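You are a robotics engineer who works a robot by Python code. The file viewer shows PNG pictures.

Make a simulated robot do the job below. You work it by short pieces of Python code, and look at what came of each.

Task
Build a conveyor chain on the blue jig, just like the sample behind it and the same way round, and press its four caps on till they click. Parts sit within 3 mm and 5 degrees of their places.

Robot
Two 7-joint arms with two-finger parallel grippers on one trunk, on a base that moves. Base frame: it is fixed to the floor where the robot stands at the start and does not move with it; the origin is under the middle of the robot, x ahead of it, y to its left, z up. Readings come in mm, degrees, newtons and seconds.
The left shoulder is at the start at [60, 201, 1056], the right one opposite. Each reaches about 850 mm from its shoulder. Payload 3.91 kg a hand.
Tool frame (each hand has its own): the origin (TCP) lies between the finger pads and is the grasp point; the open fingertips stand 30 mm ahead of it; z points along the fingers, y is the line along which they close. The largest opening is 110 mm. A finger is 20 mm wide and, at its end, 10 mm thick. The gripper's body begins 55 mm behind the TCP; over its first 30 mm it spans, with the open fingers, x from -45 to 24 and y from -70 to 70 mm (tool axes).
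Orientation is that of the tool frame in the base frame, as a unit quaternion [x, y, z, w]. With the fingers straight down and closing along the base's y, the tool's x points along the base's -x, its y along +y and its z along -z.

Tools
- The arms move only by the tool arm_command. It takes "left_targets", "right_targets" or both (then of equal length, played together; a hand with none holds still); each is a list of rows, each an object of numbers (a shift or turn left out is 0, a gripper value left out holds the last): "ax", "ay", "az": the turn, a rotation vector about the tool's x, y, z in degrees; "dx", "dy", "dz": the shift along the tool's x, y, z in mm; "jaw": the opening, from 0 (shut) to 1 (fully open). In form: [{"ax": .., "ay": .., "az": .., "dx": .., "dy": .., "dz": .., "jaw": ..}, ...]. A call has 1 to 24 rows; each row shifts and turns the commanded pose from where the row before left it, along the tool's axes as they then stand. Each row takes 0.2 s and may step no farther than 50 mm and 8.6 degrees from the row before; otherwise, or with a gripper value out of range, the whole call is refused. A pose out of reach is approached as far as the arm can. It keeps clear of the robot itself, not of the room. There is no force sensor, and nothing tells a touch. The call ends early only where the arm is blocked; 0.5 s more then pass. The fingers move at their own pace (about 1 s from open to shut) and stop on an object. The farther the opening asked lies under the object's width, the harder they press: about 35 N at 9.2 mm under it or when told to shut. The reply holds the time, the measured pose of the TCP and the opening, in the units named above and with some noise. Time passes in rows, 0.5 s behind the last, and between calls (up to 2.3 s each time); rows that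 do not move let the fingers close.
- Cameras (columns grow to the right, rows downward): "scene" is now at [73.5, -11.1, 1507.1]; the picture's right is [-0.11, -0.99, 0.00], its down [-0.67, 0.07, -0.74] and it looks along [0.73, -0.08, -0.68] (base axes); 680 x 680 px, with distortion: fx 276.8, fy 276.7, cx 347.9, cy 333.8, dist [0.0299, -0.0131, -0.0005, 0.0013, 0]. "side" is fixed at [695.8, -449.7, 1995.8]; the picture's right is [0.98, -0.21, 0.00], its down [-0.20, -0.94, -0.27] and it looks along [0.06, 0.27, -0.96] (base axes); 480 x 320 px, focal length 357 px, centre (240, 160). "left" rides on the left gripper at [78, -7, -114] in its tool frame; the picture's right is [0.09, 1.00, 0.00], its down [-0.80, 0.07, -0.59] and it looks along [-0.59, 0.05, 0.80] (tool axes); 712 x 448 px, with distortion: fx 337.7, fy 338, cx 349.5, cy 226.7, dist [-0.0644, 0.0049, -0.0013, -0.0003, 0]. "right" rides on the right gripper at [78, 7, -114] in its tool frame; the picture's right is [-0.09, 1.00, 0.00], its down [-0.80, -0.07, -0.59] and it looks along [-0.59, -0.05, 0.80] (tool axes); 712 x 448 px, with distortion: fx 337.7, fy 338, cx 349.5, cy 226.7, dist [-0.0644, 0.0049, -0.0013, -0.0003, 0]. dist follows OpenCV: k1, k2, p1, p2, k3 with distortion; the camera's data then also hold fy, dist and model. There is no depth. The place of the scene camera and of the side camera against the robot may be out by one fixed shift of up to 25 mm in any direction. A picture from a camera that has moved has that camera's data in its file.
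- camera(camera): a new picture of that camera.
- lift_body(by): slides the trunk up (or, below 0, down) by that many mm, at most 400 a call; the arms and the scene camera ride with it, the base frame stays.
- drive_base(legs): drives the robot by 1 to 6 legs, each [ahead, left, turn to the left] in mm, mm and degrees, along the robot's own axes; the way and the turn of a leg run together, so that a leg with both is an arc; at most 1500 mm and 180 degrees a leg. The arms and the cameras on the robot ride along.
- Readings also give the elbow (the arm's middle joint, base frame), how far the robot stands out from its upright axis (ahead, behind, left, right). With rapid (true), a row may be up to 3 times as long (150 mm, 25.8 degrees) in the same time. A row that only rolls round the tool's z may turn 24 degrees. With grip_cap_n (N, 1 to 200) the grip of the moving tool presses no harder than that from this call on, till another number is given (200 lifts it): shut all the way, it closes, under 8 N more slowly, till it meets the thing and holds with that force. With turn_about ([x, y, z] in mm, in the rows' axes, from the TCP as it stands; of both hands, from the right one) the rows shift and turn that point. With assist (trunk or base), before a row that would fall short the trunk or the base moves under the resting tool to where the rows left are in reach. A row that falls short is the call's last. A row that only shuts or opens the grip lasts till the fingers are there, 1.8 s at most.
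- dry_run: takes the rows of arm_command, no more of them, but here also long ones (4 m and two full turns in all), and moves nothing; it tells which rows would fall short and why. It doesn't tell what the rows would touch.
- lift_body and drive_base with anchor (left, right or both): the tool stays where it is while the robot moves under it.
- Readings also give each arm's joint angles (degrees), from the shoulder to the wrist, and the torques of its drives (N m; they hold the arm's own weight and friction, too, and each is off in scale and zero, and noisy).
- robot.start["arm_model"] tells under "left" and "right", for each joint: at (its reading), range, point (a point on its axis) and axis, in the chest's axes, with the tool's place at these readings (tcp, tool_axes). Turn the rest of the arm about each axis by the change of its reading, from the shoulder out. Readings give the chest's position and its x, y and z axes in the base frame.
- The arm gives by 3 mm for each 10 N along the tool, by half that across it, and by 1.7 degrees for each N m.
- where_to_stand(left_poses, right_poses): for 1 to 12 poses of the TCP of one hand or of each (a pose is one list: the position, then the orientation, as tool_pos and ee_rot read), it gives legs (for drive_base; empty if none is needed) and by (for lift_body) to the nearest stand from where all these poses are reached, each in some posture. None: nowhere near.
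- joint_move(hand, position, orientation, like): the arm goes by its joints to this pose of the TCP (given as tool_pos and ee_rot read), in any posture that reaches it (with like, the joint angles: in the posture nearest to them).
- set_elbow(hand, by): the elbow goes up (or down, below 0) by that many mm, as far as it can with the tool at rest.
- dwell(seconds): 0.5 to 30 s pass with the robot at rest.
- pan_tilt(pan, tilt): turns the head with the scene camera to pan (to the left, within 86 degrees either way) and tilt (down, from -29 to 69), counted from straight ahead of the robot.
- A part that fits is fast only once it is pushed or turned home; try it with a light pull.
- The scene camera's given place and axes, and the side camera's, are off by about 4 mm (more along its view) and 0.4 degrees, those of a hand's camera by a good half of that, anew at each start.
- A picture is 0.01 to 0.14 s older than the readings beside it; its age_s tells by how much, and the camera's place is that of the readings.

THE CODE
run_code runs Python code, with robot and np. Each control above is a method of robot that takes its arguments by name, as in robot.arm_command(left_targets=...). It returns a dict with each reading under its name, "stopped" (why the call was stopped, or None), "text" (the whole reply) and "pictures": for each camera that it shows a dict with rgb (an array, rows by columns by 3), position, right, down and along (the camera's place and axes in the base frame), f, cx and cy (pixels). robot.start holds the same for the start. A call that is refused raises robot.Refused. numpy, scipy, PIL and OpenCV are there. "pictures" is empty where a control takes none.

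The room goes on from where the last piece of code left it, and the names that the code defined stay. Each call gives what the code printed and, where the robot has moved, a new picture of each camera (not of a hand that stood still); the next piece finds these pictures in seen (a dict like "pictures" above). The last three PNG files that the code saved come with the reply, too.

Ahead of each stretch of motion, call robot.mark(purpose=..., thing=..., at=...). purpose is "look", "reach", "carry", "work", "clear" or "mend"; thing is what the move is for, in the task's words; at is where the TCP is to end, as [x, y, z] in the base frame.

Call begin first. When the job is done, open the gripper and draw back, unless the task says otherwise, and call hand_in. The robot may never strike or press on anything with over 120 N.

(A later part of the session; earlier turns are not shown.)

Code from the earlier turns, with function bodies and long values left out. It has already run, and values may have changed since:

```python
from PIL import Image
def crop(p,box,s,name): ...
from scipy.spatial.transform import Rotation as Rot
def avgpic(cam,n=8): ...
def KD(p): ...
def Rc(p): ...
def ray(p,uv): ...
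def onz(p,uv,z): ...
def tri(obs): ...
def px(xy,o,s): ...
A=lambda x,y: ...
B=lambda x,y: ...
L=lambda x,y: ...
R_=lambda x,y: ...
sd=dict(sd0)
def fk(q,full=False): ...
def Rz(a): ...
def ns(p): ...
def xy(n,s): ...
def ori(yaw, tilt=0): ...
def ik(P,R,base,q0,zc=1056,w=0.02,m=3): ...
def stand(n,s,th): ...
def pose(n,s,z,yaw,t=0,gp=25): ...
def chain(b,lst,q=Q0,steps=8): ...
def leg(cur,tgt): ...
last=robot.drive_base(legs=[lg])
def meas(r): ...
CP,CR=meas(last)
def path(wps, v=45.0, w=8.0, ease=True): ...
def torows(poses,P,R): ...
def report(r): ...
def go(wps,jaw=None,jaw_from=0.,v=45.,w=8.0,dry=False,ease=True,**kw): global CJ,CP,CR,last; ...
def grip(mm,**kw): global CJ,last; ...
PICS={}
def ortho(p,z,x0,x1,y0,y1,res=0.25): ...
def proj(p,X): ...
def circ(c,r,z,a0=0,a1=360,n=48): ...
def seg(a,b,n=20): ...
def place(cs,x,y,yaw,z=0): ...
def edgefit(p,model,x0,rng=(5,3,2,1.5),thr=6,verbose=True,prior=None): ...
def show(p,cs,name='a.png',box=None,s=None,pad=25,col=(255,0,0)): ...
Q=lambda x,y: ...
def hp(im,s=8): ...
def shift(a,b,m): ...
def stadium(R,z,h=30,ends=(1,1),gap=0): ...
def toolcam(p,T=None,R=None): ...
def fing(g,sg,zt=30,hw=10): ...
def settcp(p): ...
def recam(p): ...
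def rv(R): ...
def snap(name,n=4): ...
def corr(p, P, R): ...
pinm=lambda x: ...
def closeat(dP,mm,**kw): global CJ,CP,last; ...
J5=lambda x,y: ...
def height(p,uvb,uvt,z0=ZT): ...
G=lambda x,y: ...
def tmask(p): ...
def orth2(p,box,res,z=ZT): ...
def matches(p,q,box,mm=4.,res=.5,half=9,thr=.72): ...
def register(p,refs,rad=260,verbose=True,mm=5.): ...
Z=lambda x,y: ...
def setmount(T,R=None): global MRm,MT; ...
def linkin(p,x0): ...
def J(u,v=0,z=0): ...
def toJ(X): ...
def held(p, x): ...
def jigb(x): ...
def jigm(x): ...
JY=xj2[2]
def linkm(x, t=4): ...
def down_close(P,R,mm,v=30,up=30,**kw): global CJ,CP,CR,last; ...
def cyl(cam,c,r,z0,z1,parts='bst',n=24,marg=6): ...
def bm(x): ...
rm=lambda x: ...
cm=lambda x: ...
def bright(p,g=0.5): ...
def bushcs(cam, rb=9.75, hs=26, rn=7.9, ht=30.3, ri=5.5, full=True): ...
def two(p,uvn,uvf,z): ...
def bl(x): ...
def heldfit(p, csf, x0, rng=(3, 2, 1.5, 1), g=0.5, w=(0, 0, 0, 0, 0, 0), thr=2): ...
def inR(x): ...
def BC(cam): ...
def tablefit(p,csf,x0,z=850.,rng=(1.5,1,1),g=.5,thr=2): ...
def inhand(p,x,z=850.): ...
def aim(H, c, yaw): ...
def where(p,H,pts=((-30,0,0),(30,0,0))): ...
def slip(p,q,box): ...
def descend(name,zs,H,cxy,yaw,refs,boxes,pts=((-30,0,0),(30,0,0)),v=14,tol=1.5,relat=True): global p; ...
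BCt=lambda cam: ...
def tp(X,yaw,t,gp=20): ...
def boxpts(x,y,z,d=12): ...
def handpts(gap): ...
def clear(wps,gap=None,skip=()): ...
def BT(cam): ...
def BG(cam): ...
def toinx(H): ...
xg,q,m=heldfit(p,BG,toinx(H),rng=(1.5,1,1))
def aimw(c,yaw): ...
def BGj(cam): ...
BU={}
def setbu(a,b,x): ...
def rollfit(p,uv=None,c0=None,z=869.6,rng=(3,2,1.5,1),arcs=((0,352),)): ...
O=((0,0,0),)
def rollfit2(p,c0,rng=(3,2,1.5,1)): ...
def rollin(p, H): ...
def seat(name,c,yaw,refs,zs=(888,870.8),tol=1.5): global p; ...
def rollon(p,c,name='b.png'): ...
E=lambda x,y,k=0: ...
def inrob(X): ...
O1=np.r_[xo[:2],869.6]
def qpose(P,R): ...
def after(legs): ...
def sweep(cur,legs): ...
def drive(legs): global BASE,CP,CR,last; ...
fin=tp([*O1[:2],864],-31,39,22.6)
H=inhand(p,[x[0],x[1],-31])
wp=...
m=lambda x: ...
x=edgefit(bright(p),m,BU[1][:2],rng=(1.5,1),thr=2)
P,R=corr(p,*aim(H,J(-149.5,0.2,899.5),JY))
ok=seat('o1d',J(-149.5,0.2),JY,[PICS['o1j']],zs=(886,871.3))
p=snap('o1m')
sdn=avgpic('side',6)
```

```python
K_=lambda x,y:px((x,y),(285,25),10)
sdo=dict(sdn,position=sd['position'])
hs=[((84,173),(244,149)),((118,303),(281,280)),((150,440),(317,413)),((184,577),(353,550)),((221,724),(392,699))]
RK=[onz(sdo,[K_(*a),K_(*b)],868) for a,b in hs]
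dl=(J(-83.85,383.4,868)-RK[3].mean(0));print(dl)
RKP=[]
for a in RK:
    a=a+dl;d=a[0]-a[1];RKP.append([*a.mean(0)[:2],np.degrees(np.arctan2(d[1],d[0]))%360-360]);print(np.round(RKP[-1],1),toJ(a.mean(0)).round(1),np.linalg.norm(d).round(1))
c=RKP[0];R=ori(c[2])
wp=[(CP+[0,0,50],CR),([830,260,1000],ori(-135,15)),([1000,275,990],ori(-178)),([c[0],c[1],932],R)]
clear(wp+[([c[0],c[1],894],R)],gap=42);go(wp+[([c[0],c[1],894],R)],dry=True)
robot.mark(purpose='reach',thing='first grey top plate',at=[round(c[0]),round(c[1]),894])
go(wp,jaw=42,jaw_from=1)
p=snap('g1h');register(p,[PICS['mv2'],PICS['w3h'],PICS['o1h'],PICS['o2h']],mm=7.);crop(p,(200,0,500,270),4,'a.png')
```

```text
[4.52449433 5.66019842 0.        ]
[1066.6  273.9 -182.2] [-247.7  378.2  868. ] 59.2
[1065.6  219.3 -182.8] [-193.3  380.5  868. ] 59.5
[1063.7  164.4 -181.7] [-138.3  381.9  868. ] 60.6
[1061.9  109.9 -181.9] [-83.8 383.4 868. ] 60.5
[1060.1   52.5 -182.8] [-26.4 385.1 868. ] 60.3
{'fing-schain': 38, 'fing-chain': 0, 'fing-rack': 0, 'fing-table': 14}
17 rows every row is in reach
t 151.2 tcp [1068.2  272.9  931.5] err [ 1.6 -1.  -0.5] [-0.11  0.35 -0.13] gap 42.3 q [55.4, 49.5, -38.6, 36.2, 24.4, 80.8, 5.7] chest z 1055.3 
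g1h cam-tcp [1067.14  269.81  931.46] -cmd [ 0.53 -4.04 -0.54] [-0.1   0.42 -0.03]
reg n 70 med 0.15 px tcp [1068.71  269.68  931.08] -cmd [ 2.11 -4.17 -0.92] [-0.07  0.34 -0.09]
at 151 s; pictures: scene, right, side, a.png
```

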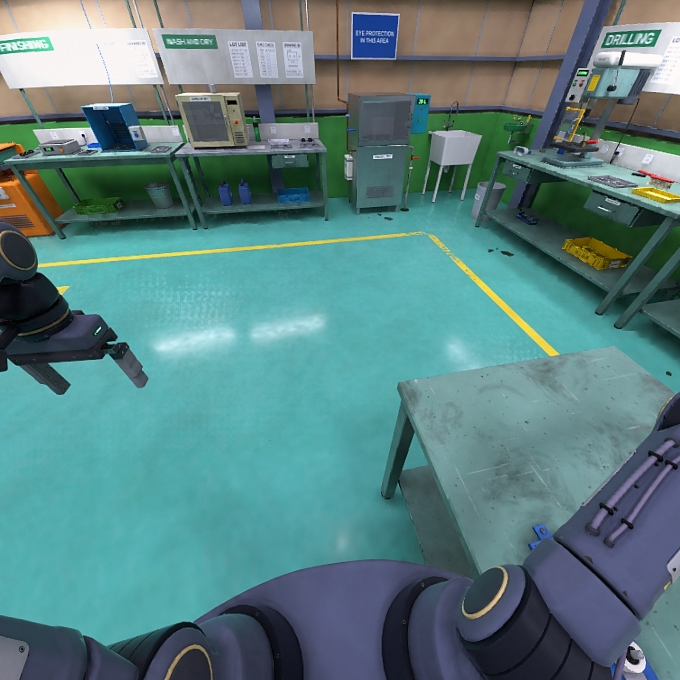

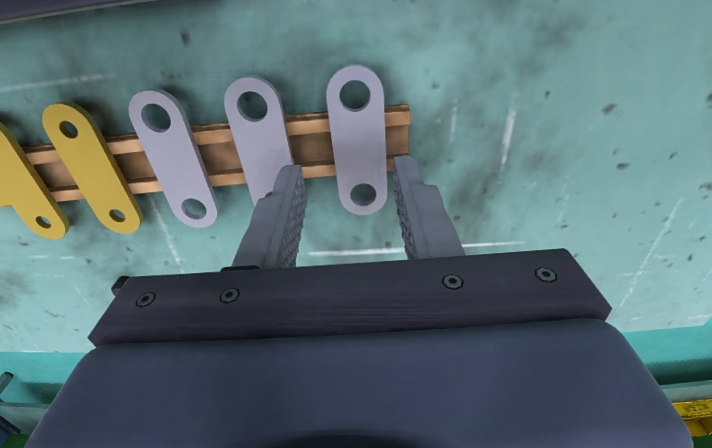

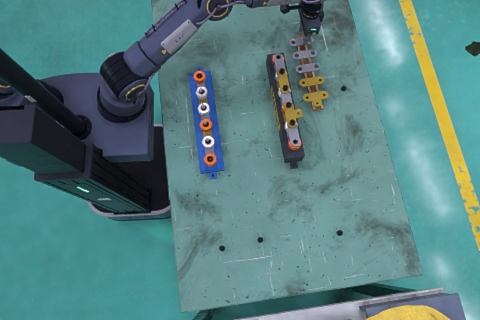

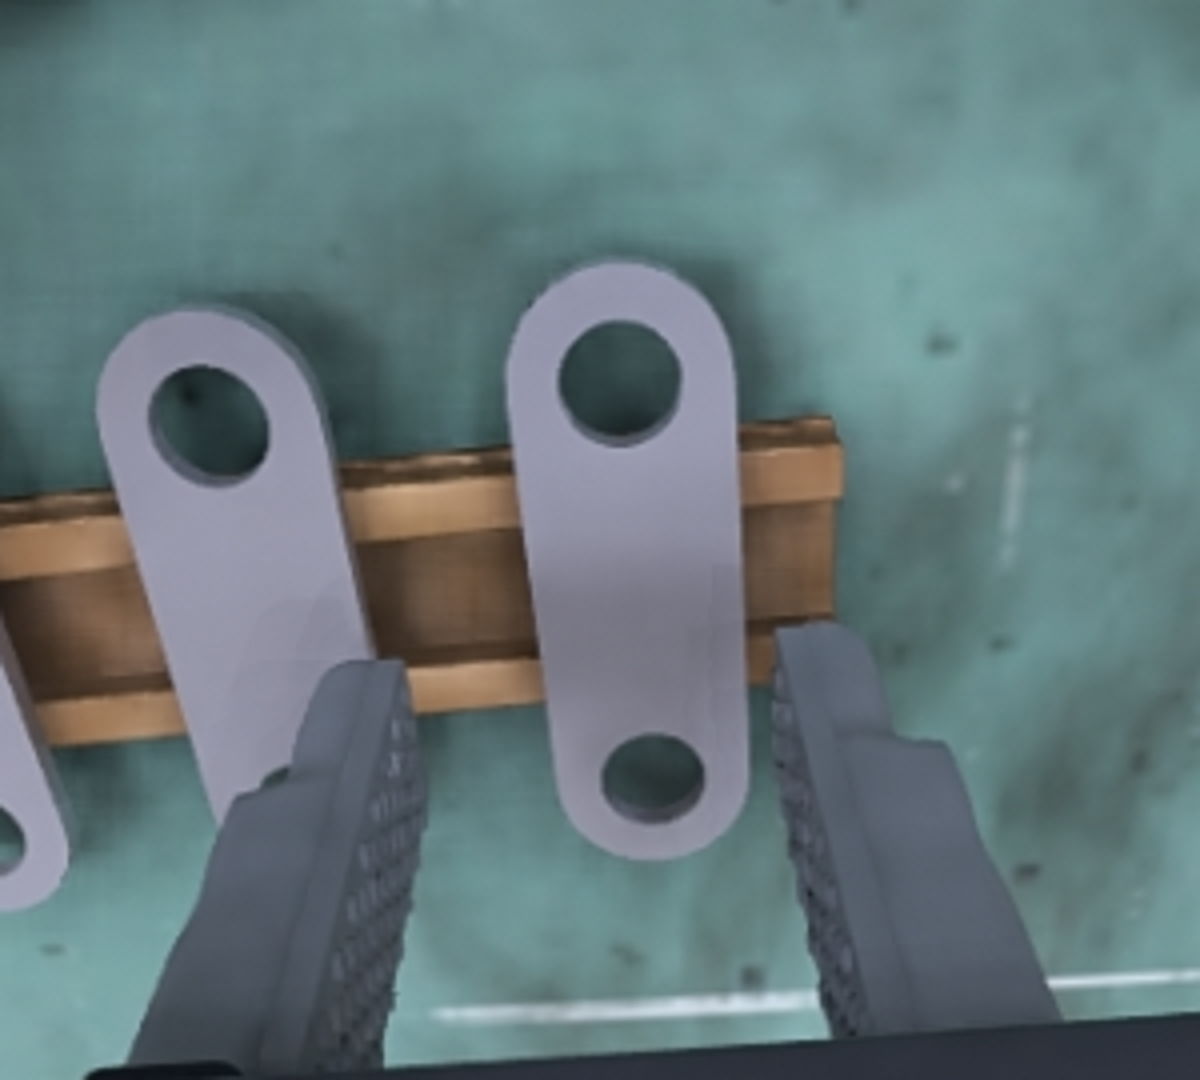

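```python
def platecs(rh,t=4.,ends=(1,1)):
    return lambda cam:[seg([-30,15*s,t],[30,15*s,t],24) for s in(-1,1)]+[circ((30,0),15,t,-88,88,30),circ((-30,0),15,t,92,268,30),circ((30,0),rh,t,n=40),circ((-30,0),rh,t,n=40)]
Z4=lambda x,y:px((x,y),(200,0),4)
x0=two(p,Z4(620,382),Z4(653,778),868.5)
m=lambda x:place(platecs(x[4])(None),*x[:4])
x=edgefit(p,m,[*x0,864.5,8.3],rng=(2,1.5,1),thr=3);show(p,m(x),'b.png',pad=10,s=5);xG=x
for nm,uv in [('rail1',[(790,447),(790,499),(440,484),(440,532)]),('rail2',[(760,635),(760,683),(470,663),(470,708)])]:
    print(nm,[(Rz(-x[2])@(a-[x[0],x[1],0]))[:2].round(1).tolist() for a in onz(p,[Z4(*u) for u in uv],x[3])])
for i,(a,b) in enumerate([((253,106),None),((155.5,117.5),(194,209)),((69,129),(117.5,215.5))]):
    if b: xx=edgefit(p,m,[*two(p,a,b,x[3]+4),x[3],8.3 if i==1 else 5.4],rng=(2,1.5,1),thr=3);RKP[i+1]=[xx[0],xx[1],xx[2]%360-360]
print(height(p,Z4(833,418),Z4(843,445)))
```

```text
pitch 59.36
fit [1068.61  275.6   178.13  862.32    8.1 ] n 187/188 med|e| 0.08 px
rail1 [[18.6, -22.5], [11.3, -22.3], [17.9, 26.1], [11.1, 27.2]]
rail2 [[-9.0, -17.6], [-16.9, -17.4], [-9.5, 26.0], [-17.0, 27.1]]
pitch 60.47
fit [1065.23  165.5   178.08  862.25    8.08] n 188/188 med|e| 0.08 px
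pitch 60.31
fit [1063.49  110.53  178.06  862.32    5.26] n 188/188 med|e| 0.06 px
(np.float64(862.1), np.float64(0.36))
at 151 s; pictures: b.png
```

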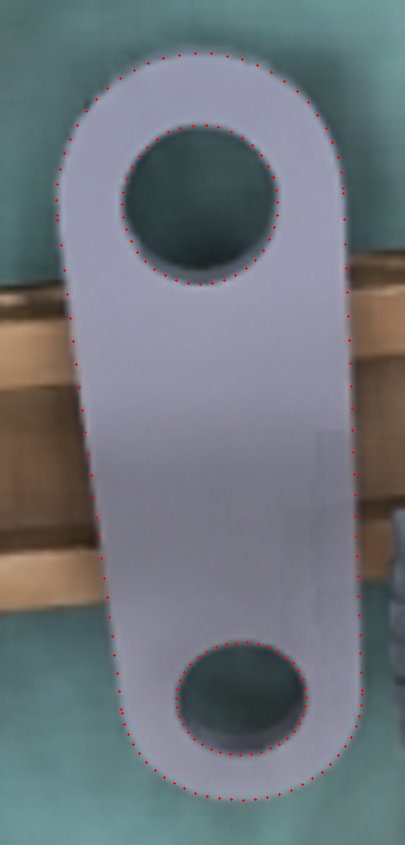

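```python
def platecs2(rh,t=4.):
    return lambda cam:[seg([10,15*s,t],[30,15*s,t],14) for s in(-1,1)]+[seg([-30,15*s,t],[-16,15*s,t],10) for s in(-1,1)]+[circ((30,0),15,t,-88,-50,8),circ((30,0),15,t,50,88,8),circ((-30,0),15,t,92,268,30),circ((30,0),rh,t,-80,80,24),circ((-30,0),rh,t,-80,80,24)]
ZR=862.3
def pickplate(name,x,rh,zt=892.6,off=0.,mm=18,csf=None):
    global p,H,xg
    R=ori(x[2]);P,R=corr(p,np.array([x[0],x[1],zt])+R@[0,off,0],R);p0=p
    down_close(P,R,mm,up=18,v=25)
    p=snap(name+'g');register(p,[p0]);csf=csf or platecs2(rh)
    xx,m=tablefit(p,csf,x[:3],z=ZR,rng=(3,2,1.5,1),g=1,thr=3);H=inhand(p,xx,ZR);print(toinx(H).round(2));show(p,m(xx),'b.png',pad=25,s=4)
    xg,q,m=heldfit(p,csf,toinx(H),rng=(1.5,1,1),g=1,thr=3)
pickplate('g1',xG,8.1)
assert 26<last['right_finger_gap']<32
cen=J(-119.8,0.1)
robot.mark(purpose='carry',thing='first grey top plate',at=J(-120,0,923).round().tolist())
wp=[(CP+[-4,0,50],CR),aimw([990,265,965],-172),aimw([830,225,968],-130),aimw(cen+[12,5,945],JY-3),aimw(cen+[-2,2.4,921],JY)]
clear(wp,gap=30);go(wp)
p=snap('g1j');register(p,[PICS['o1j'],PICS['b1j'],PICS['w1j']]);print(where(p,H))
xh,q,m=heldfit(p,platecs2(8.1),xg,rng=(2,1.5,1),g=.7,thr=3);show(q,m(xh),'a.png',box=(280,0,420,270),s=4)
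```

```text
t 152.9 tcp [1067.3  279.7  892.5] err [ 0.8 -0.1 -1. ] [0.04 0.22 0.07] gap 29.2 q [55.0, 51.6, -37.7, 39.3, 24.7, 75.2, 5.0] chest z 1055.3 
g1g cam-tcp [1066.68  277.05  893.01] -cmd [ 0.18 -2.73 -0.51] [-0.    0.32  0.02]
reg n 79 med 0.14 px tcp [1067.48  275.84  893.13] -cmd [ 0.98 -3.94 -0.39] [0.09 0.2  0.03]
fit [1068.7   275.83  178.16] n 142/142 med|e| 0.09 px
[-1.15 -0.07 30.83 -0.09 -0.13  0.17]
fit [-1.03 -0.06 30.58 -0.09 -0.22  0.23] n 142/142 med|e| 0.08 px
{'fing-schain': 27, 'fing-chain': 24, 'fing-pin-90': 18, 'fing-rack': 0, 'fing-table': 20}
t 157.0 tcp [680.5 169.8 953.1] err [ 1.1 -0.4  1.3] [0.27 0.07 0.22] gap 29.2 q [23.2, -24.0, -37.5, 137.3, -32.4, 48.5, -47.5] chest z 1055.9 
g1j cam-tcp [682.46 170.22 954.  ] -cmd [ 3.04 -0.03  2.18] [0.19 0.1  0.01]
reg n 163 med 0.10 px tcp [682.4  168.57 952.35] -cmd [ 2.98 -1.68  0.52] [0.18 0.16 0.16]
[[-150.67    0.86  921.61]
 [ -90.67    1.02  921.43]]
fit [-0.91 -0.05 30.47 -0.1  -0.36  0.32] n 134/142 med|e| 0.12 px
at 157 s; pictures: scene, right, side, b.png, a.png
```

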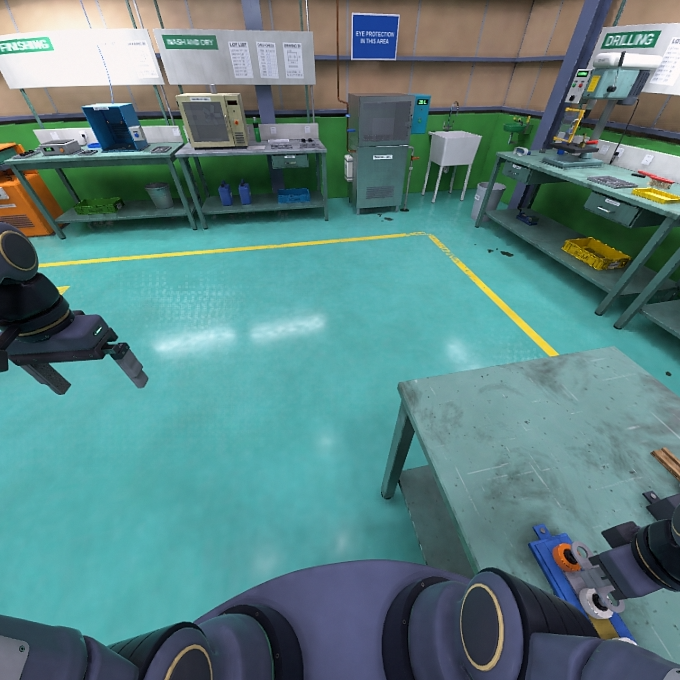

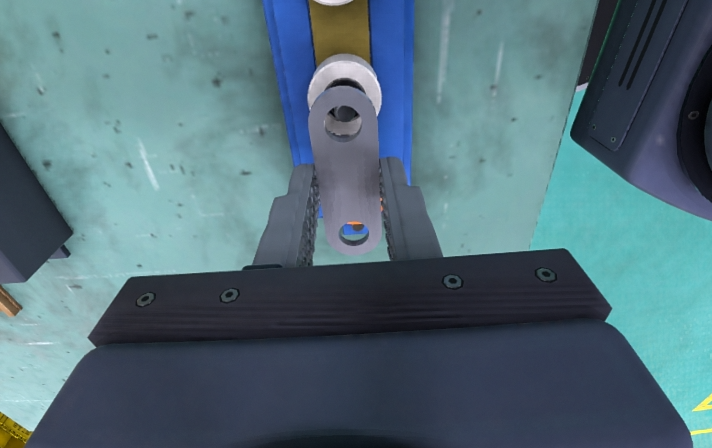

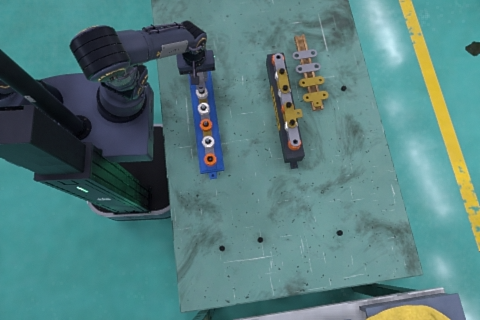

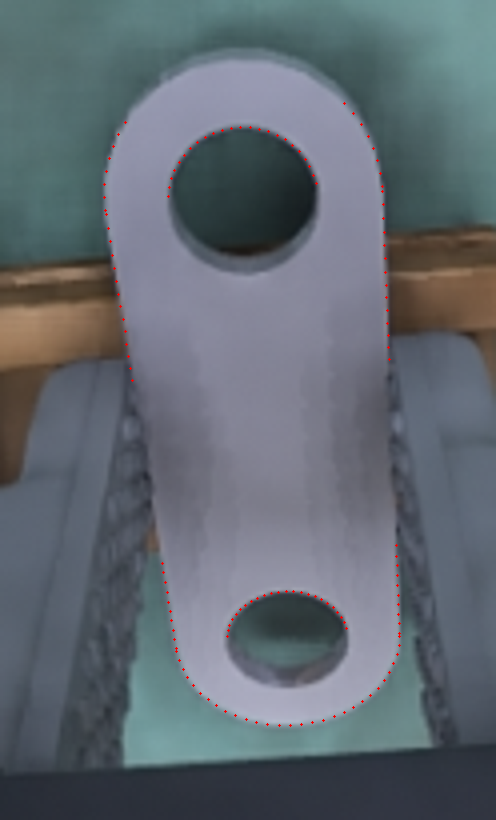

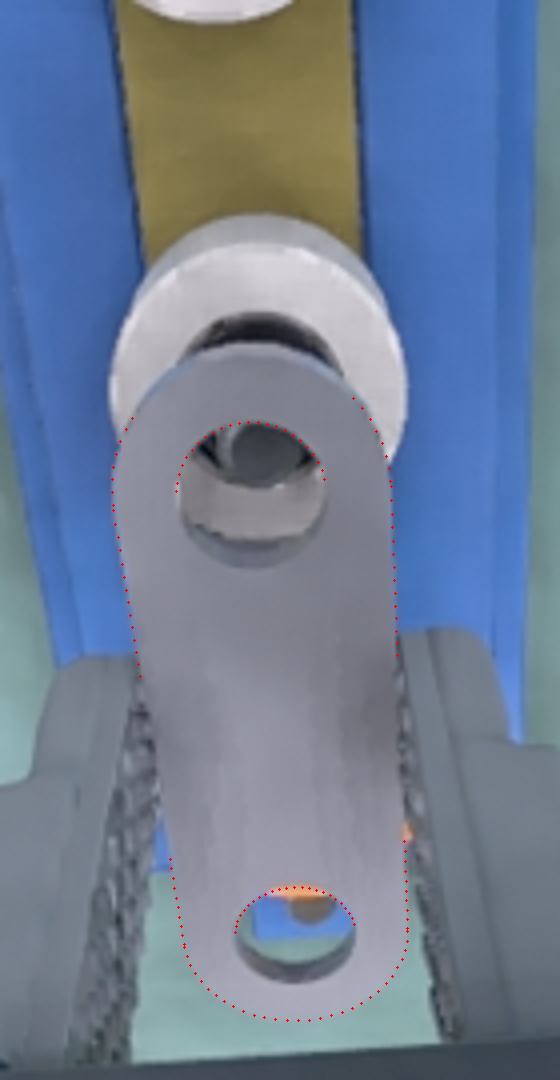

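```python
q=PICS['o1m']
def m(x):
    cam=Rz(-x[2])@(q['position']-[x[0],x[1],866])
    return place([seg([-9,15*s,4],[3,15*s,4],14) for s in(-1,1)]+[circ((-30,0),9.83,26.9,100,260,30),circ((-30,0),5.27,x[3],0,352,40),circ((-30,0),x[4],x[3],0,352,40),circ((30,0),9.83,26.9,40,100,12),circ((30,0),9.83,26.9,-100,-40,12)],x[0],x[1],x[2],866)
x=edgefit(bright(q,.45),m,[*J(-119.6,0)[:2],JY,31.9,7.3],rng=(1.5,1,1),thr=1.5);show(bright(q,.45),m(x),'a.png',box=(305,25,395,215),s=7)
print([toJ(np.r_[x[:2],0]+Rz(x[2])@[u,0,0]).round(2) for u in(-30,30)])
q=PICS['g1j'];mm_=lambda x:[circ(x[:2],3.85,913.6,JY+60,JY+300,24)];x=edgefit(bright(q,.45),mm_,BU[2][:2],rng=(2,1.5,1),thr=1.5);print(toJ([*x,0]).round(2))
```

```text
fit [681.38 168.43 -93.24  31.13   7.95] n 128/162 med|e| 0.29 px
[array([-149.15,   -0.08,    0.  ]), array([-89.15,   0.18,   0.  ])]
fit [679.03 139.13] n 20/24 med|e| 0.18 px
[-89.77  -0.52   0.  ]
at 157 s; pictures: a.png
```

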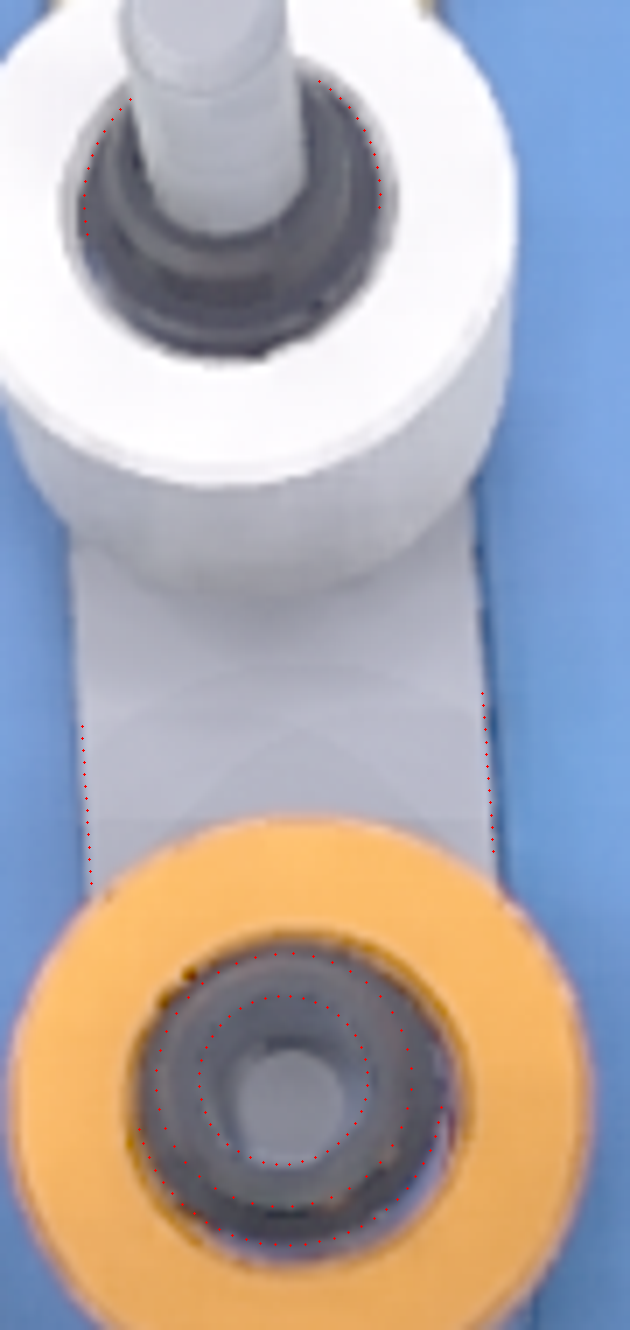

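```python
P,R=corr(p,*aim(H,J(-119.5,-0.1,899.5),JY+0.1));go([(P,R)],v=14)
p=snap('g1k',6);register(p,[PICS['g1j'],PICS['w1j']]);print(where(p,H))
def necks(p,a,b,name='a.png'):
    ims=[]
    for c in(a,b):
        uv=proj(p,np.r_[c[:2],898])[0].astype(int);ims.append(show(bright(p,.45),[circ(c,7.9,897.3,n=20)],box=(uv[0]-28,uv[1]-30,uv[0]+28,uv[1]+30),s=12))
    Image.fromarray(np.hstack(ims)).save(name)
necks(p,J(-89.5,0),J(-149.5,0))
```

```text
t 157.9 tcp [680.  169.9 928.9] err [ 1.8  0.7 -0.9] [0.45 0.23 0.28] gap 29.2 q [22.4, -19.5, -42.1, 139.2, -32.6, 41.4, -48.7] chest z 1055.9 
g1k cam-tcp [678.95 168.16 931.47] -cmd [ 0.73 -1.08  1.66] [0.28 0.31 0.22]
reg n 101 med 0.09 px tcp [680.94 167.6  930.45] -cmd [ 2.71 -1.63  0.64] [0.36 0.36 0.23]
[[-149.61   -0.57  899.71]
 [ -89.62   -0.39  899.53]]
at 158 s; pictures: scene, right, side, a.png
```

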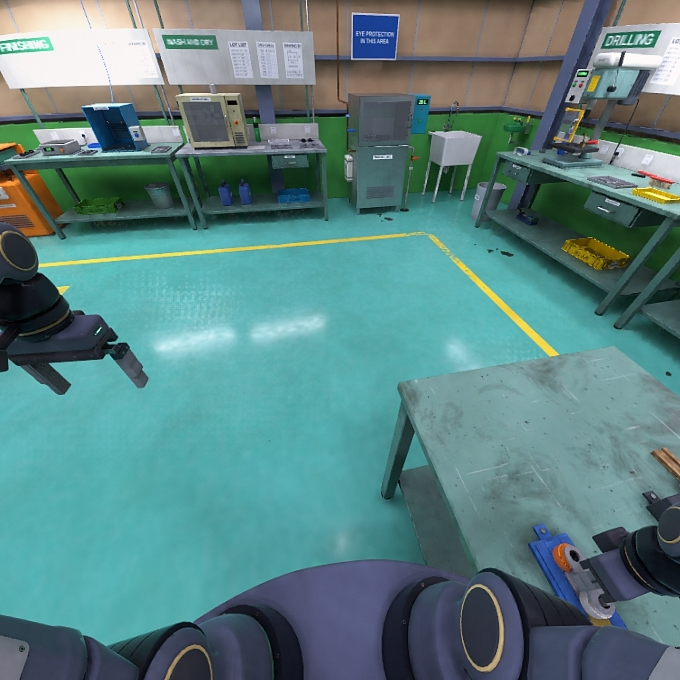

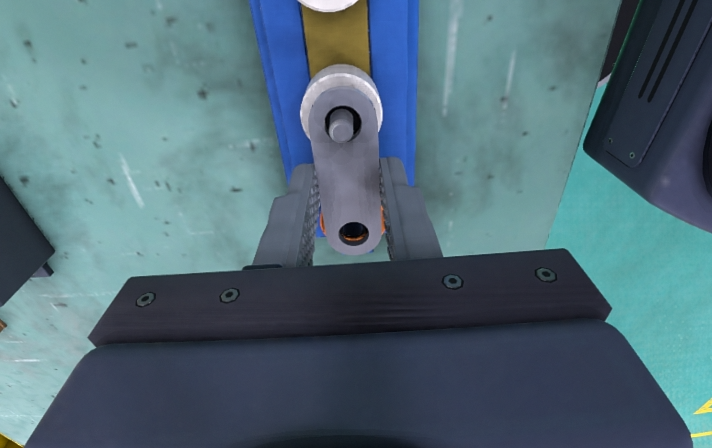

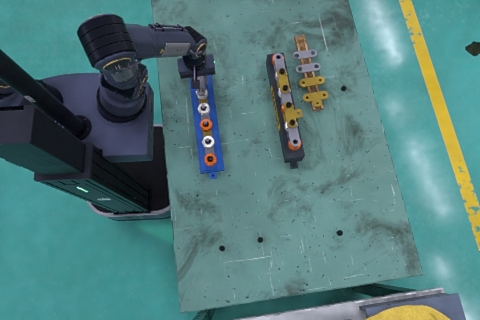

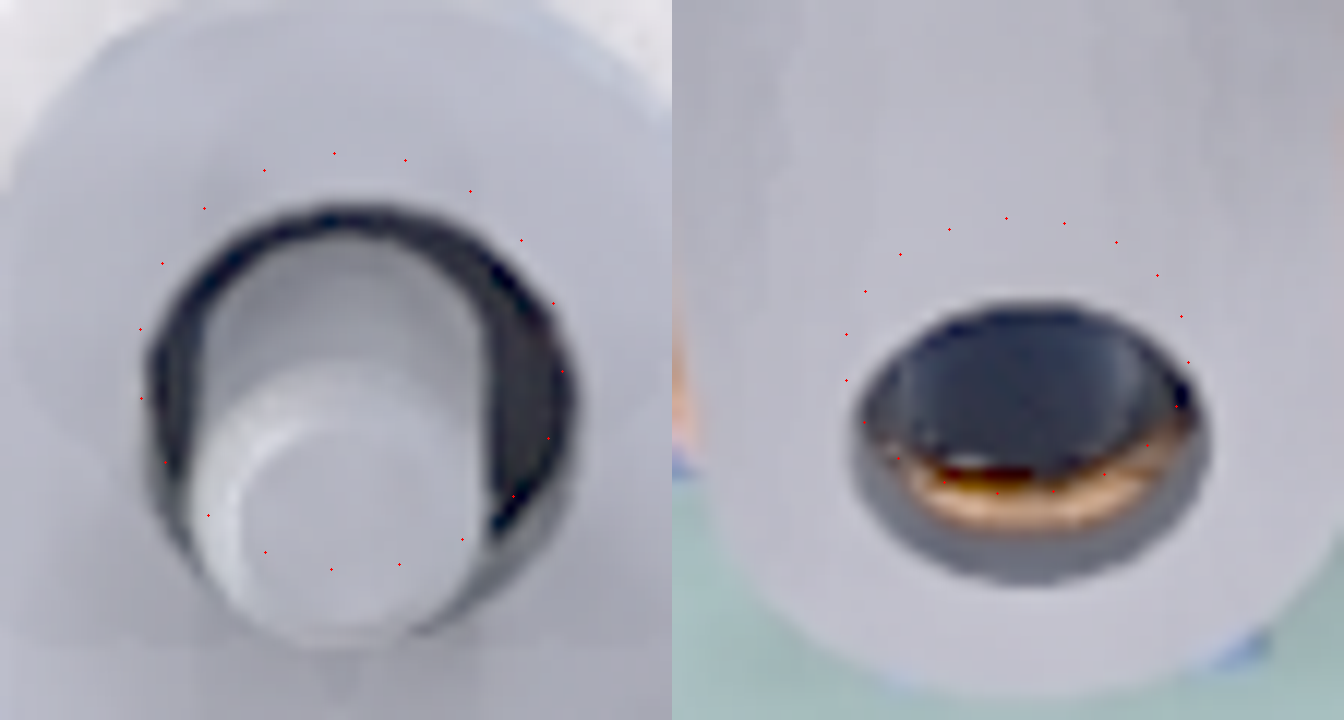

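```python
P,R=corr(p,*aim(H,J(-119.55,-0.1,893.6),JY+0.1));R=CR
go([(P*[1,1,0]+[0,0,CP[2]-1],R),(P,R)],v=5)
p=snap('g1l',4);register(p,[PICS['g1k'],PICS['w1j']]);print(where(p,H),last['right_joint torques'])
xh,q,m=heldfit(p,platecs2(8.1),xg,rng=(3,2,1.5,1),g=.7,thr=3);necks(p,J(-89.5,0),J(-149.5,0))
```

```text
t 158.8 tcp [679.  167.9 925.2] err [ 0.5 -1.3  1.4] [-0.03  0.24  0.2 ] gap 29.2 q [22.2, -17.8, -43.0, 139.5, -32.6, 39.6, -48.7] chest z 1056.1 
g1l cam-tcp [678.9  168.91 925.94] -cmd [ 0.41 -0.33  2.15] [-0.05  0.22  0.25]
reg n 104 med 0.09 px tcp [680.84 167.67 925.2 ] -cmd [ 2.35 -1.58  1.41] [0.01 0.32 0.21]
[[-149.49   -0.63  894.27]
 [ -89.49   -0.47  894.46]] [0.88, -0.17, 0.89, -2.81, -0.14, 0.29, 0.01]
fit [-1.   -0.03 30.43 -0.11 -0.19 -0.06] n 136/142 med|e| 0.10 px
at 159 s; pictures: scene, right, side, a.png
```

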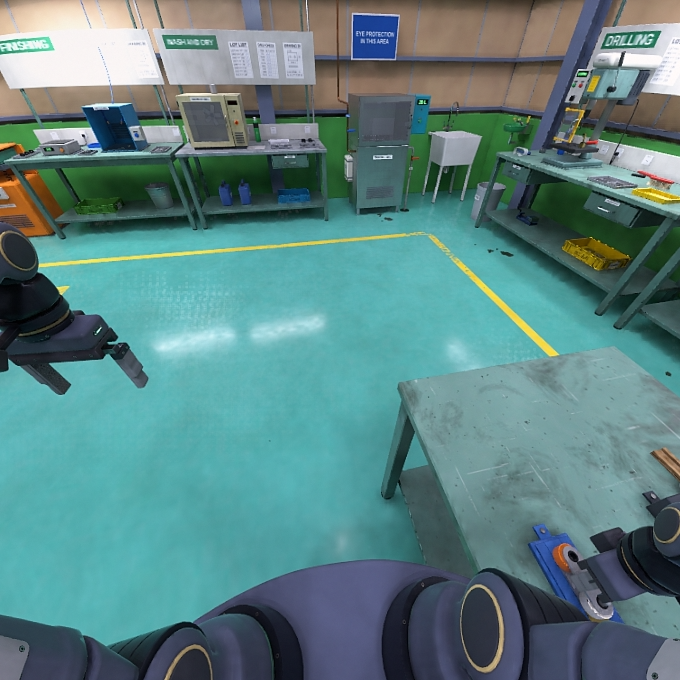

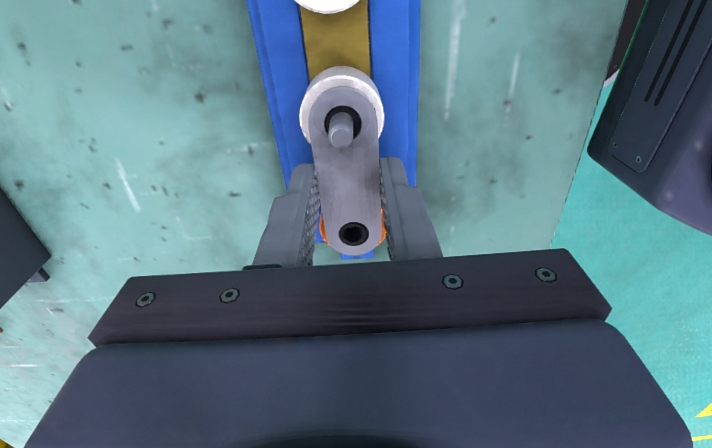

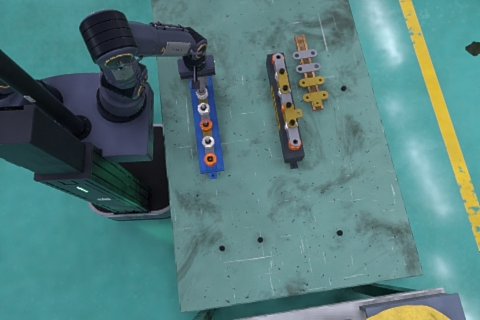

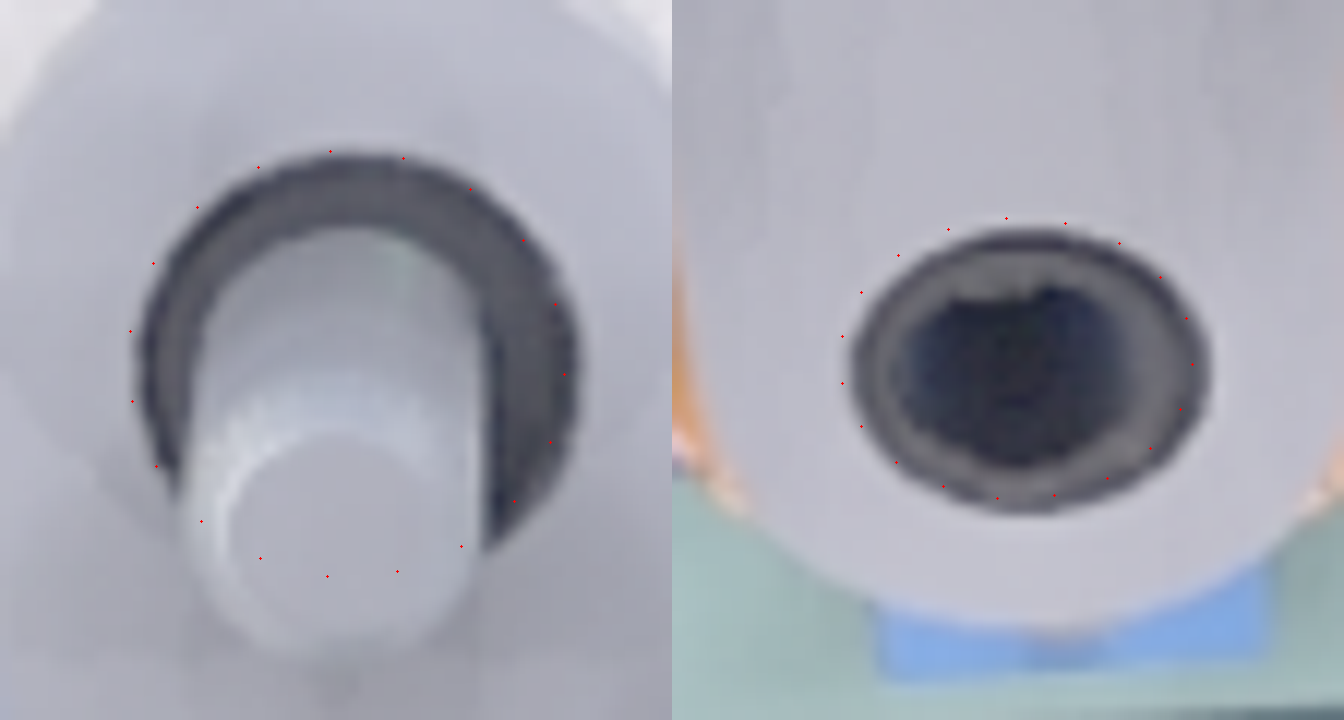

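```python
def plateon(p,c,yaw,z0,rh,name='b.png',csf=None):
    csf=csf or platecs2(rh);m=lambda x:[a@(Rz(x[2])@Rot.from_euler('y',x[4],degrees=True).as_matrix()).T+[x[0],x[1],x[3]] for a in csf(None)]
    x=edgefit(bright(p,.7),m,[c[0],c[1],yaw,z0,0],rng=(3,2,1.5,1),thr=2.5);print('plate',toJ([x[0],x[1],x[3]]).round(2),'yaw',round((x[2]-JY+90)%180-90,2),'pitch',x[4].round(2));show(bright(p,.7),m(x),name,pad=25,s=4);return x
robot.mark(purpose='clear',thing='first grey top plate',at=CP.round().tolist());grip(42)
p=snap('g1m');register(p,[PICS['g1k'],PICS['w1j']]);xg1=plateon(p,J(-119.5,-.4),JY,893.8,8.1)
c=[1066.9,220.6,-181.9];R=ori(c[2])
wp=[(CP+[2,0,45],CR),([830,200,1012],ori(-130)),([975,215,1012],ori(-172)),([1055,220,970],R),([c[0]-1.5,c[1]+3.5,930],R)]
clear(wp+[([c[0],c[1],893],R)],gap=42)
robot.mark(purpose='reach',thing='second grey top plate',at=[round(c[0]),round(c[1]),893])
go(wp)
p=snap('g2h');register(p,[PICS['g1h'],PICS['w3h']],mm=7.)
xG,m=tablefit(p,platecs(8.1),c,z=ZR,rng=(3,2,1.5,1),g=1,thr=3);show(p,m(xG),'a.png',pad=25,s=4)
```

```text
t 159.5 tcp [678.  170.  921.9] err [-0.5  0.8 -1.9] [-0.03  0.24  0.28] gap 42.3 q [22.2, -17.6, -43.2, 139.7, -32.7, 39.2, -48.8] chest z 1055.9 
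g1m cam-tcp [679.37 167.28 924.6 ] -cmd [ 0.87 -1.97  0.81] [-0.01  0.22  0.12]
reg n 103 med 0.08 px tcp [680.5  167.32 923.79] -cmd [ 2.01 -1.92 -0.  ] [-0.04  0.31  0.22]
fit [680.74 168.67 -93.35 894.78  -0.25] n 138/142 med|e| 0.13 px
plate [-119.36   -0.61  894.78] yaw 0.13 pitch -0.25
{'fing-schain': 32, 'fing-chain': 2, 'fing-pin-90': 18, 'fing-rack': 0, 'fing-table': 13, 'cam-schain': 38}
t 163.6 tcp [1066.2  224.1  930.3] err [ 0.8 -0.   0.3] [-0.11  0.35 -0.05] gap 42.3 q [57.5, 47.4, -42.1, 41.6, 27.9, 78.6, -1.4] chest z 1055.2 
g2h cam-tcp [1065.44  222.29  928.95] -cmd [ 0.04 -1.81 -1.05] [-0.07  0.34 -0.07]
reg n 93 med 0.13 px tcp [1066.36  221.34  929.58] -cmd [ 0.96 -2.76 -0.42] [ 0.02  0.29 -0.08]
fit [1066.92  220.73 -181.86] n 187/188 med|e| 0.08 px
at 164 s; pictures: scene, right, side, b.png, a.png
```

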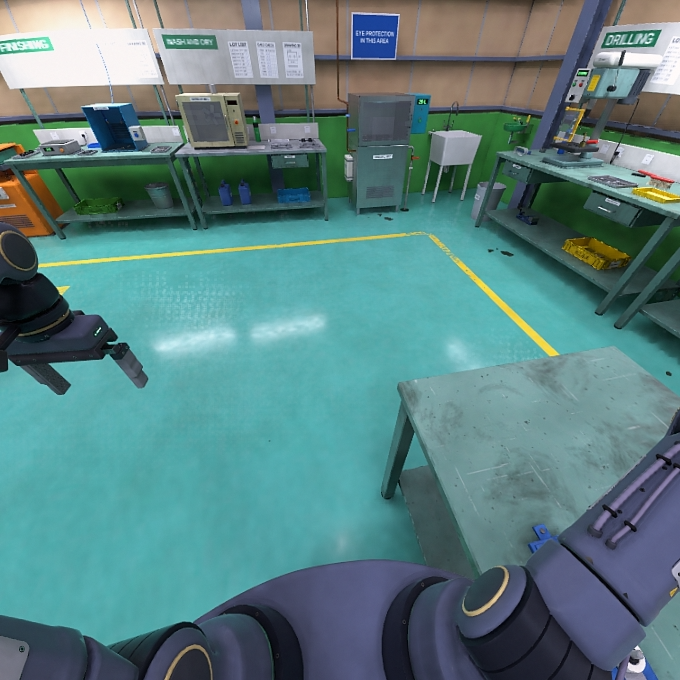

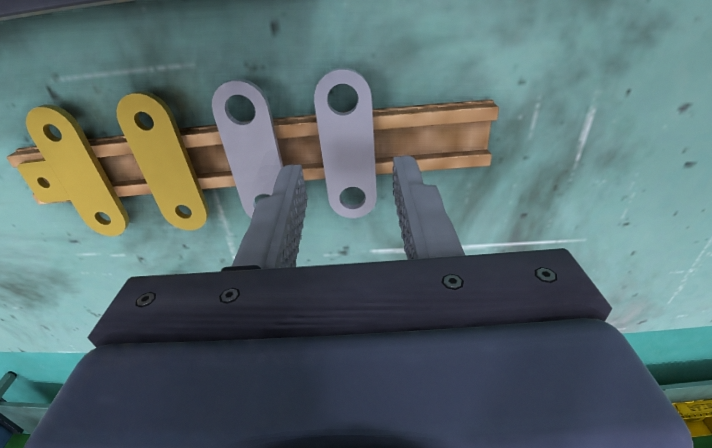

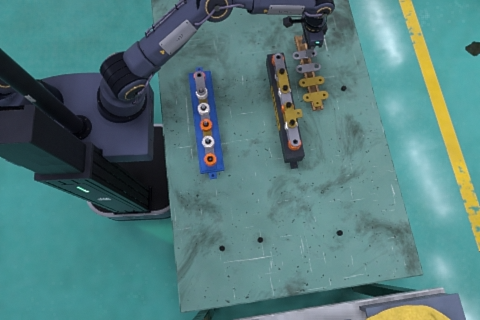

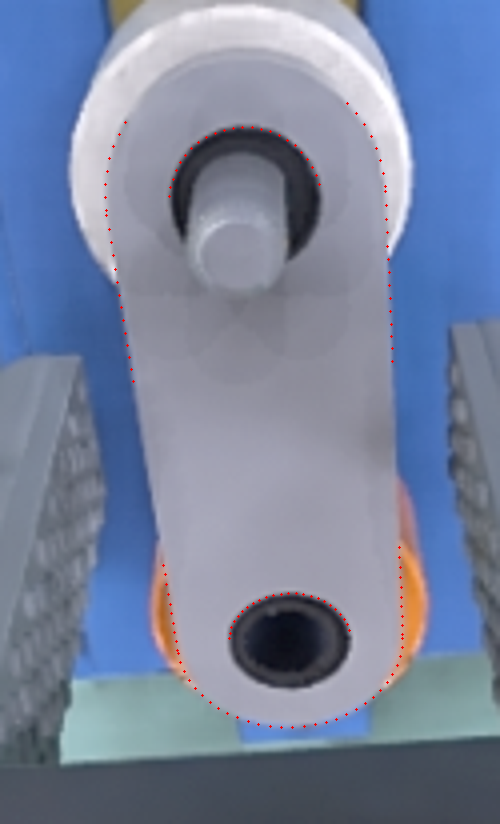

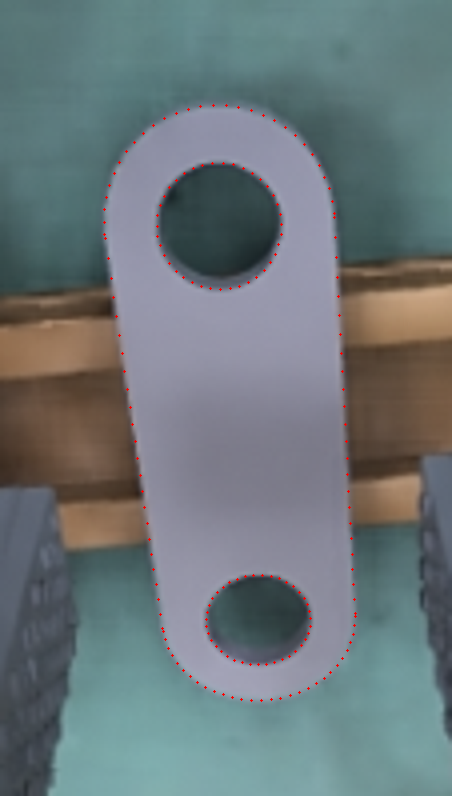

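```python
pickplate('g2',xG,8.1)
assert 26<last['right_finger_gap']<32
cen=J(0.1,0.05)
robot.mark(purpose='carry',thing='second grey top plate',at=J(0,0,925).round().tolist())
wp=[(CP+[-2,0,55],CR),aimw([1030,205,985],-175),aimw([860,130,995],-135),aimw(cen+[14,6,950],JY-3),aimw(cen+[-2,1.6,922],JY)]
clear(wp,gap=30);go(wp+[aimw(cen+[0,0,894],JY)],dry=True);go(wp)
p=snap('g2j');register(p,[PICS['w3j'],PICS['b2j'],PICS['o2j']]);print(where(p,H))
xh,q,m=heldfit(p,platecs2(8.1),xg,rng=(2,1.5,1),g=.7,thr=3)
P,R=corr(p,*aim(H,cen+[0,0,900],JY));go([(P,R)],v=14)
p=snap('g2k',6);register(p,[PICS['g2j'],PICS['w3j']]);print(where(p,H));necks(p,J(30.1,0),J(-29.9,0))
```

```text
t 165.3 tcp [1066.1  222.9  892.6] err [ 0.1 -0.6 -0.4] [-0.32  0.41 -0.17] gap 29.2 q [57.3, 50.3, -43.1, 43.5, 30.0, 74.3, -2.5] chest z 1055.1 
g2g cam-tcp [1067.18  222.3   892.55] -cmd [ 1.22 -1.19 -0.46] [-0.25  0.36 -0.18]
reg n 72 med 0.19 px tcp [1067.27  220.98  892.87] -cmd [ 1.31 -2.51 -0.15] [-0.21  0.32 -0.2 ]
fit [1067.56  220.79 -181.9 ] n 139/142 med|e| 0.09 px
[-0.3  -0.06 30.57  0.08  0.02 -0.23]
fit [-0.11 -0.05 30.19  0.08 -0.17  0.03] n 141/142 med|e| 0.07 px
{'fing-schain': 41, 'fing-scaps': 26, 'fing-chain': 25, 'fing-pin-30': 17, 'fing-pin30': 18, 'fing-rack': 0, 'fing-table': 19, 'cam-schain': 44}
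16 rows every row is in reach
t 168.8 tcp [671.1  50.9 954.7] err [-0.8  0.2  2.1] [0.03 0.23 0.16] gap 29.2 q [38.4, -32.8, -52.1, 134.9, -33.8, 49.8, -77.4] chest z 1056.8 
g2j cam-tcp [670.61  49.49 956.62] -cmd [-1.34 -1.23  4.04] [ 0.12  0.25 -0.03]
reg n 148 med 0.10 px tcp [671.81  49.96 954.94] -cmd [-0.14 -0.76  2.37] [0.03 0.3  0.05]
[[-30.62  -2.33 924.38]
 [ 29.38  -2.27 924.36]]
fit [ 0.01 -0.04 29.92  0.09 -0.36 -0.05] n 134/142 med|e| 0.10 px
t 170.6 tcp [675.   50.5 928.4] err [0.9 0.6 0.2] [-0.04  0.13  0.05] gap 29.2 q [33.5, -28.0, -60.5, 136.4, -34.6, 41.6, -78.0] chest z 1056.8 
g2k cam-tcp [674.29  48.19 930.44] -cmd [ 0.2  -1.68  2.24] [-0.04  0.18 -0.07]
reg n 118 med 0.09 px tcp [675.38  48.97 929.05] -cmd [ 1.29 -0.9   0.85] [-0.02  0.22  0.04]
[[-29.82   1.54 898.45]
 [ 30.18   1.53 898.5 ]]
at 171 s; pictures: scene, right, side, b.png, a.png
```

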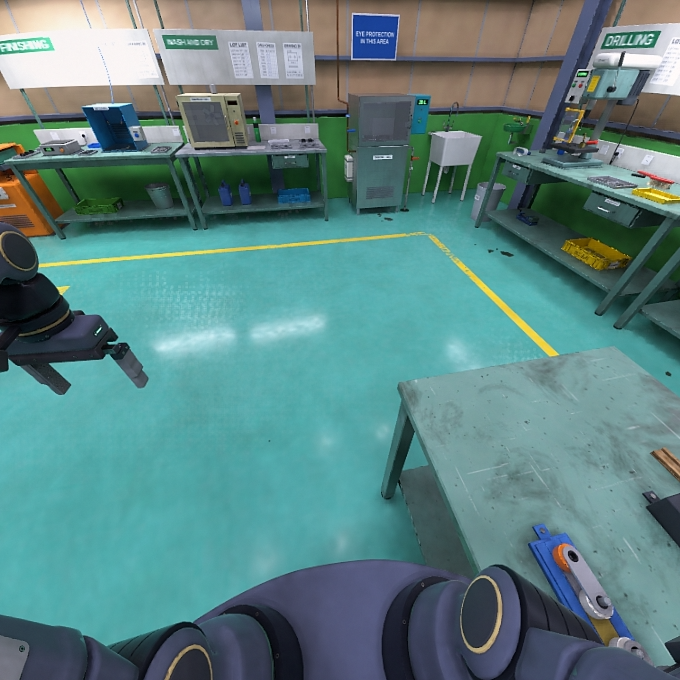

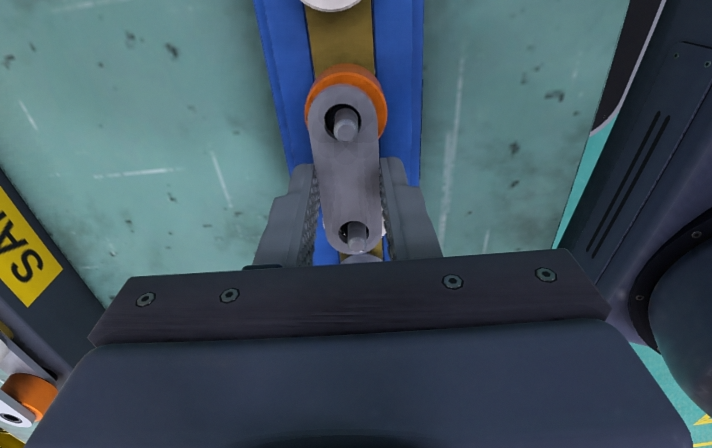

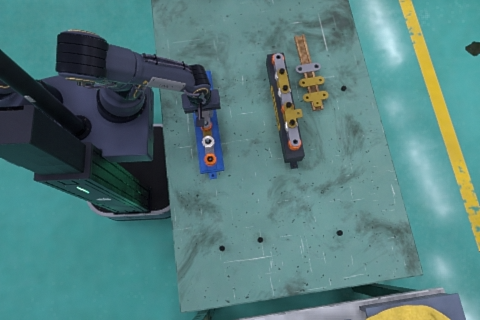

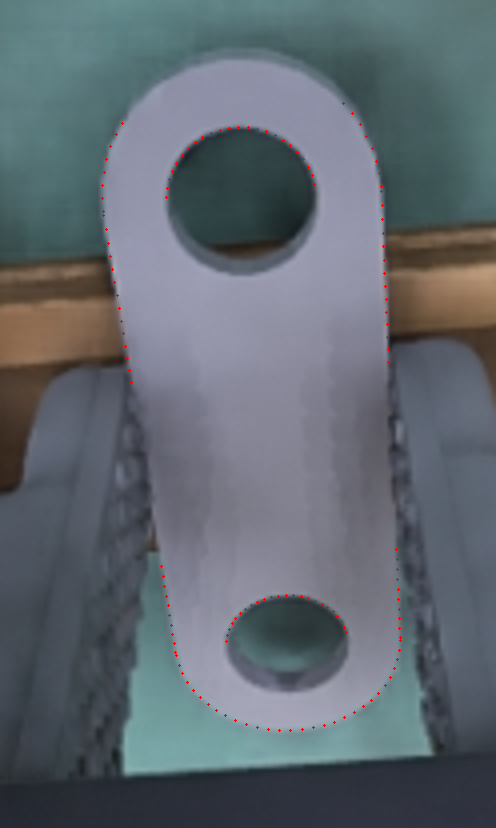

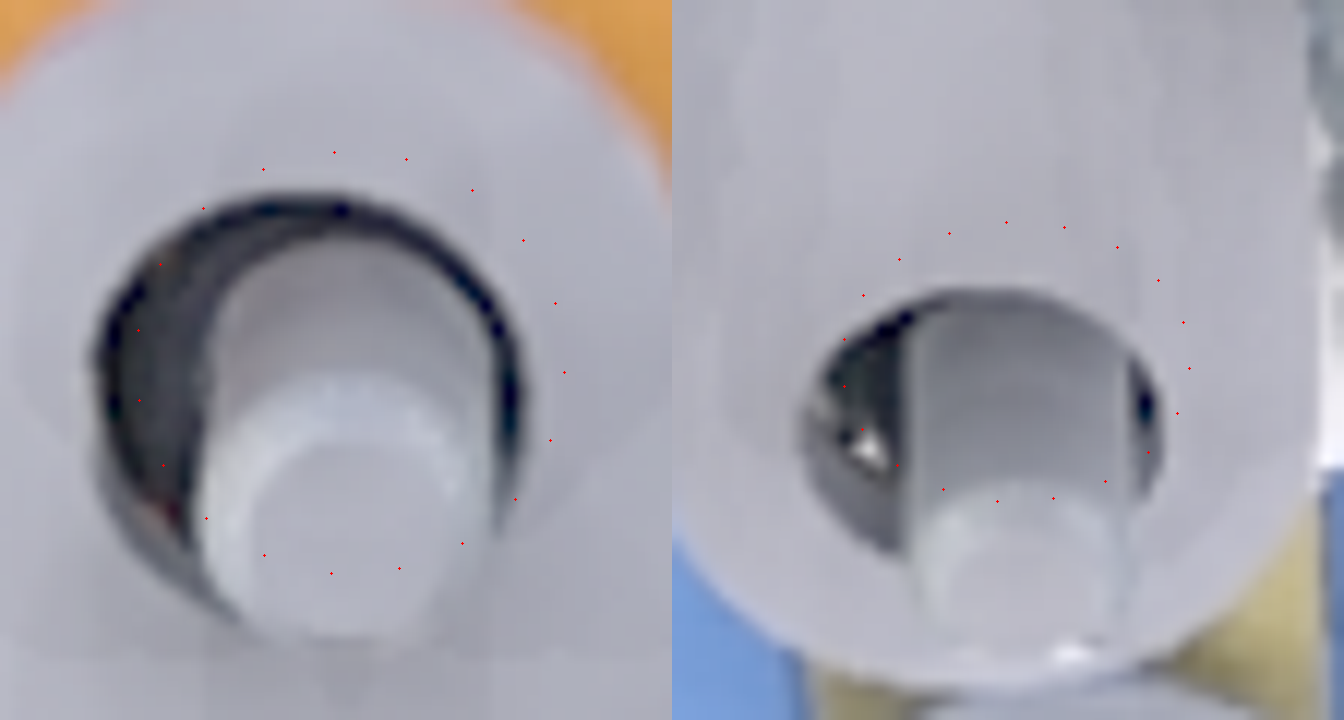

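```python
P,R=corr(p,*aim(H,cen+[0,0,899.3],JY));go([(P,CR)],v=14)
p=snap('g2k2',6);register(p,[PICS['g2k'],PICS['w3j']]);w=where(p,H);print(w)
xh,q,m=heldfit(p,platecs2(8.1),xg,rng=(2,1.5,1),g=.7,thr=3);necks(p,J(30.1,0),J(-29.9,0))
```

```text
t 171.1 tcp [673.7  50.  929.9] err [ 1.  -0.   0.9] [0.04 0.04 0.05] gap 29.2 q [34.0, -28.2, -59.8, 136.5, -34.7, 41.8, -77.7] chest z 1056.8 
g2k2 cam-tcp [673.2   49.32 931.54] -cmd [ 0.54 -0.7   2.52] [ 0.02  0.1  -0.03]
reg n 118 med 0.11 px tcp [674.91  49.51 930.06] -cmd [ 2.25 -0.51  1.04] [-0.02  0.15  0.02]
[[-30.33   1.08 899.47]
 [ 29.67   1.05 899.51]]
fit [-0.07 -0.06 30.04  0.04 -0.31  0.17] n 132/142 med|e| 0.10 px
at 171 s; pictures: scene, side, a.png
```

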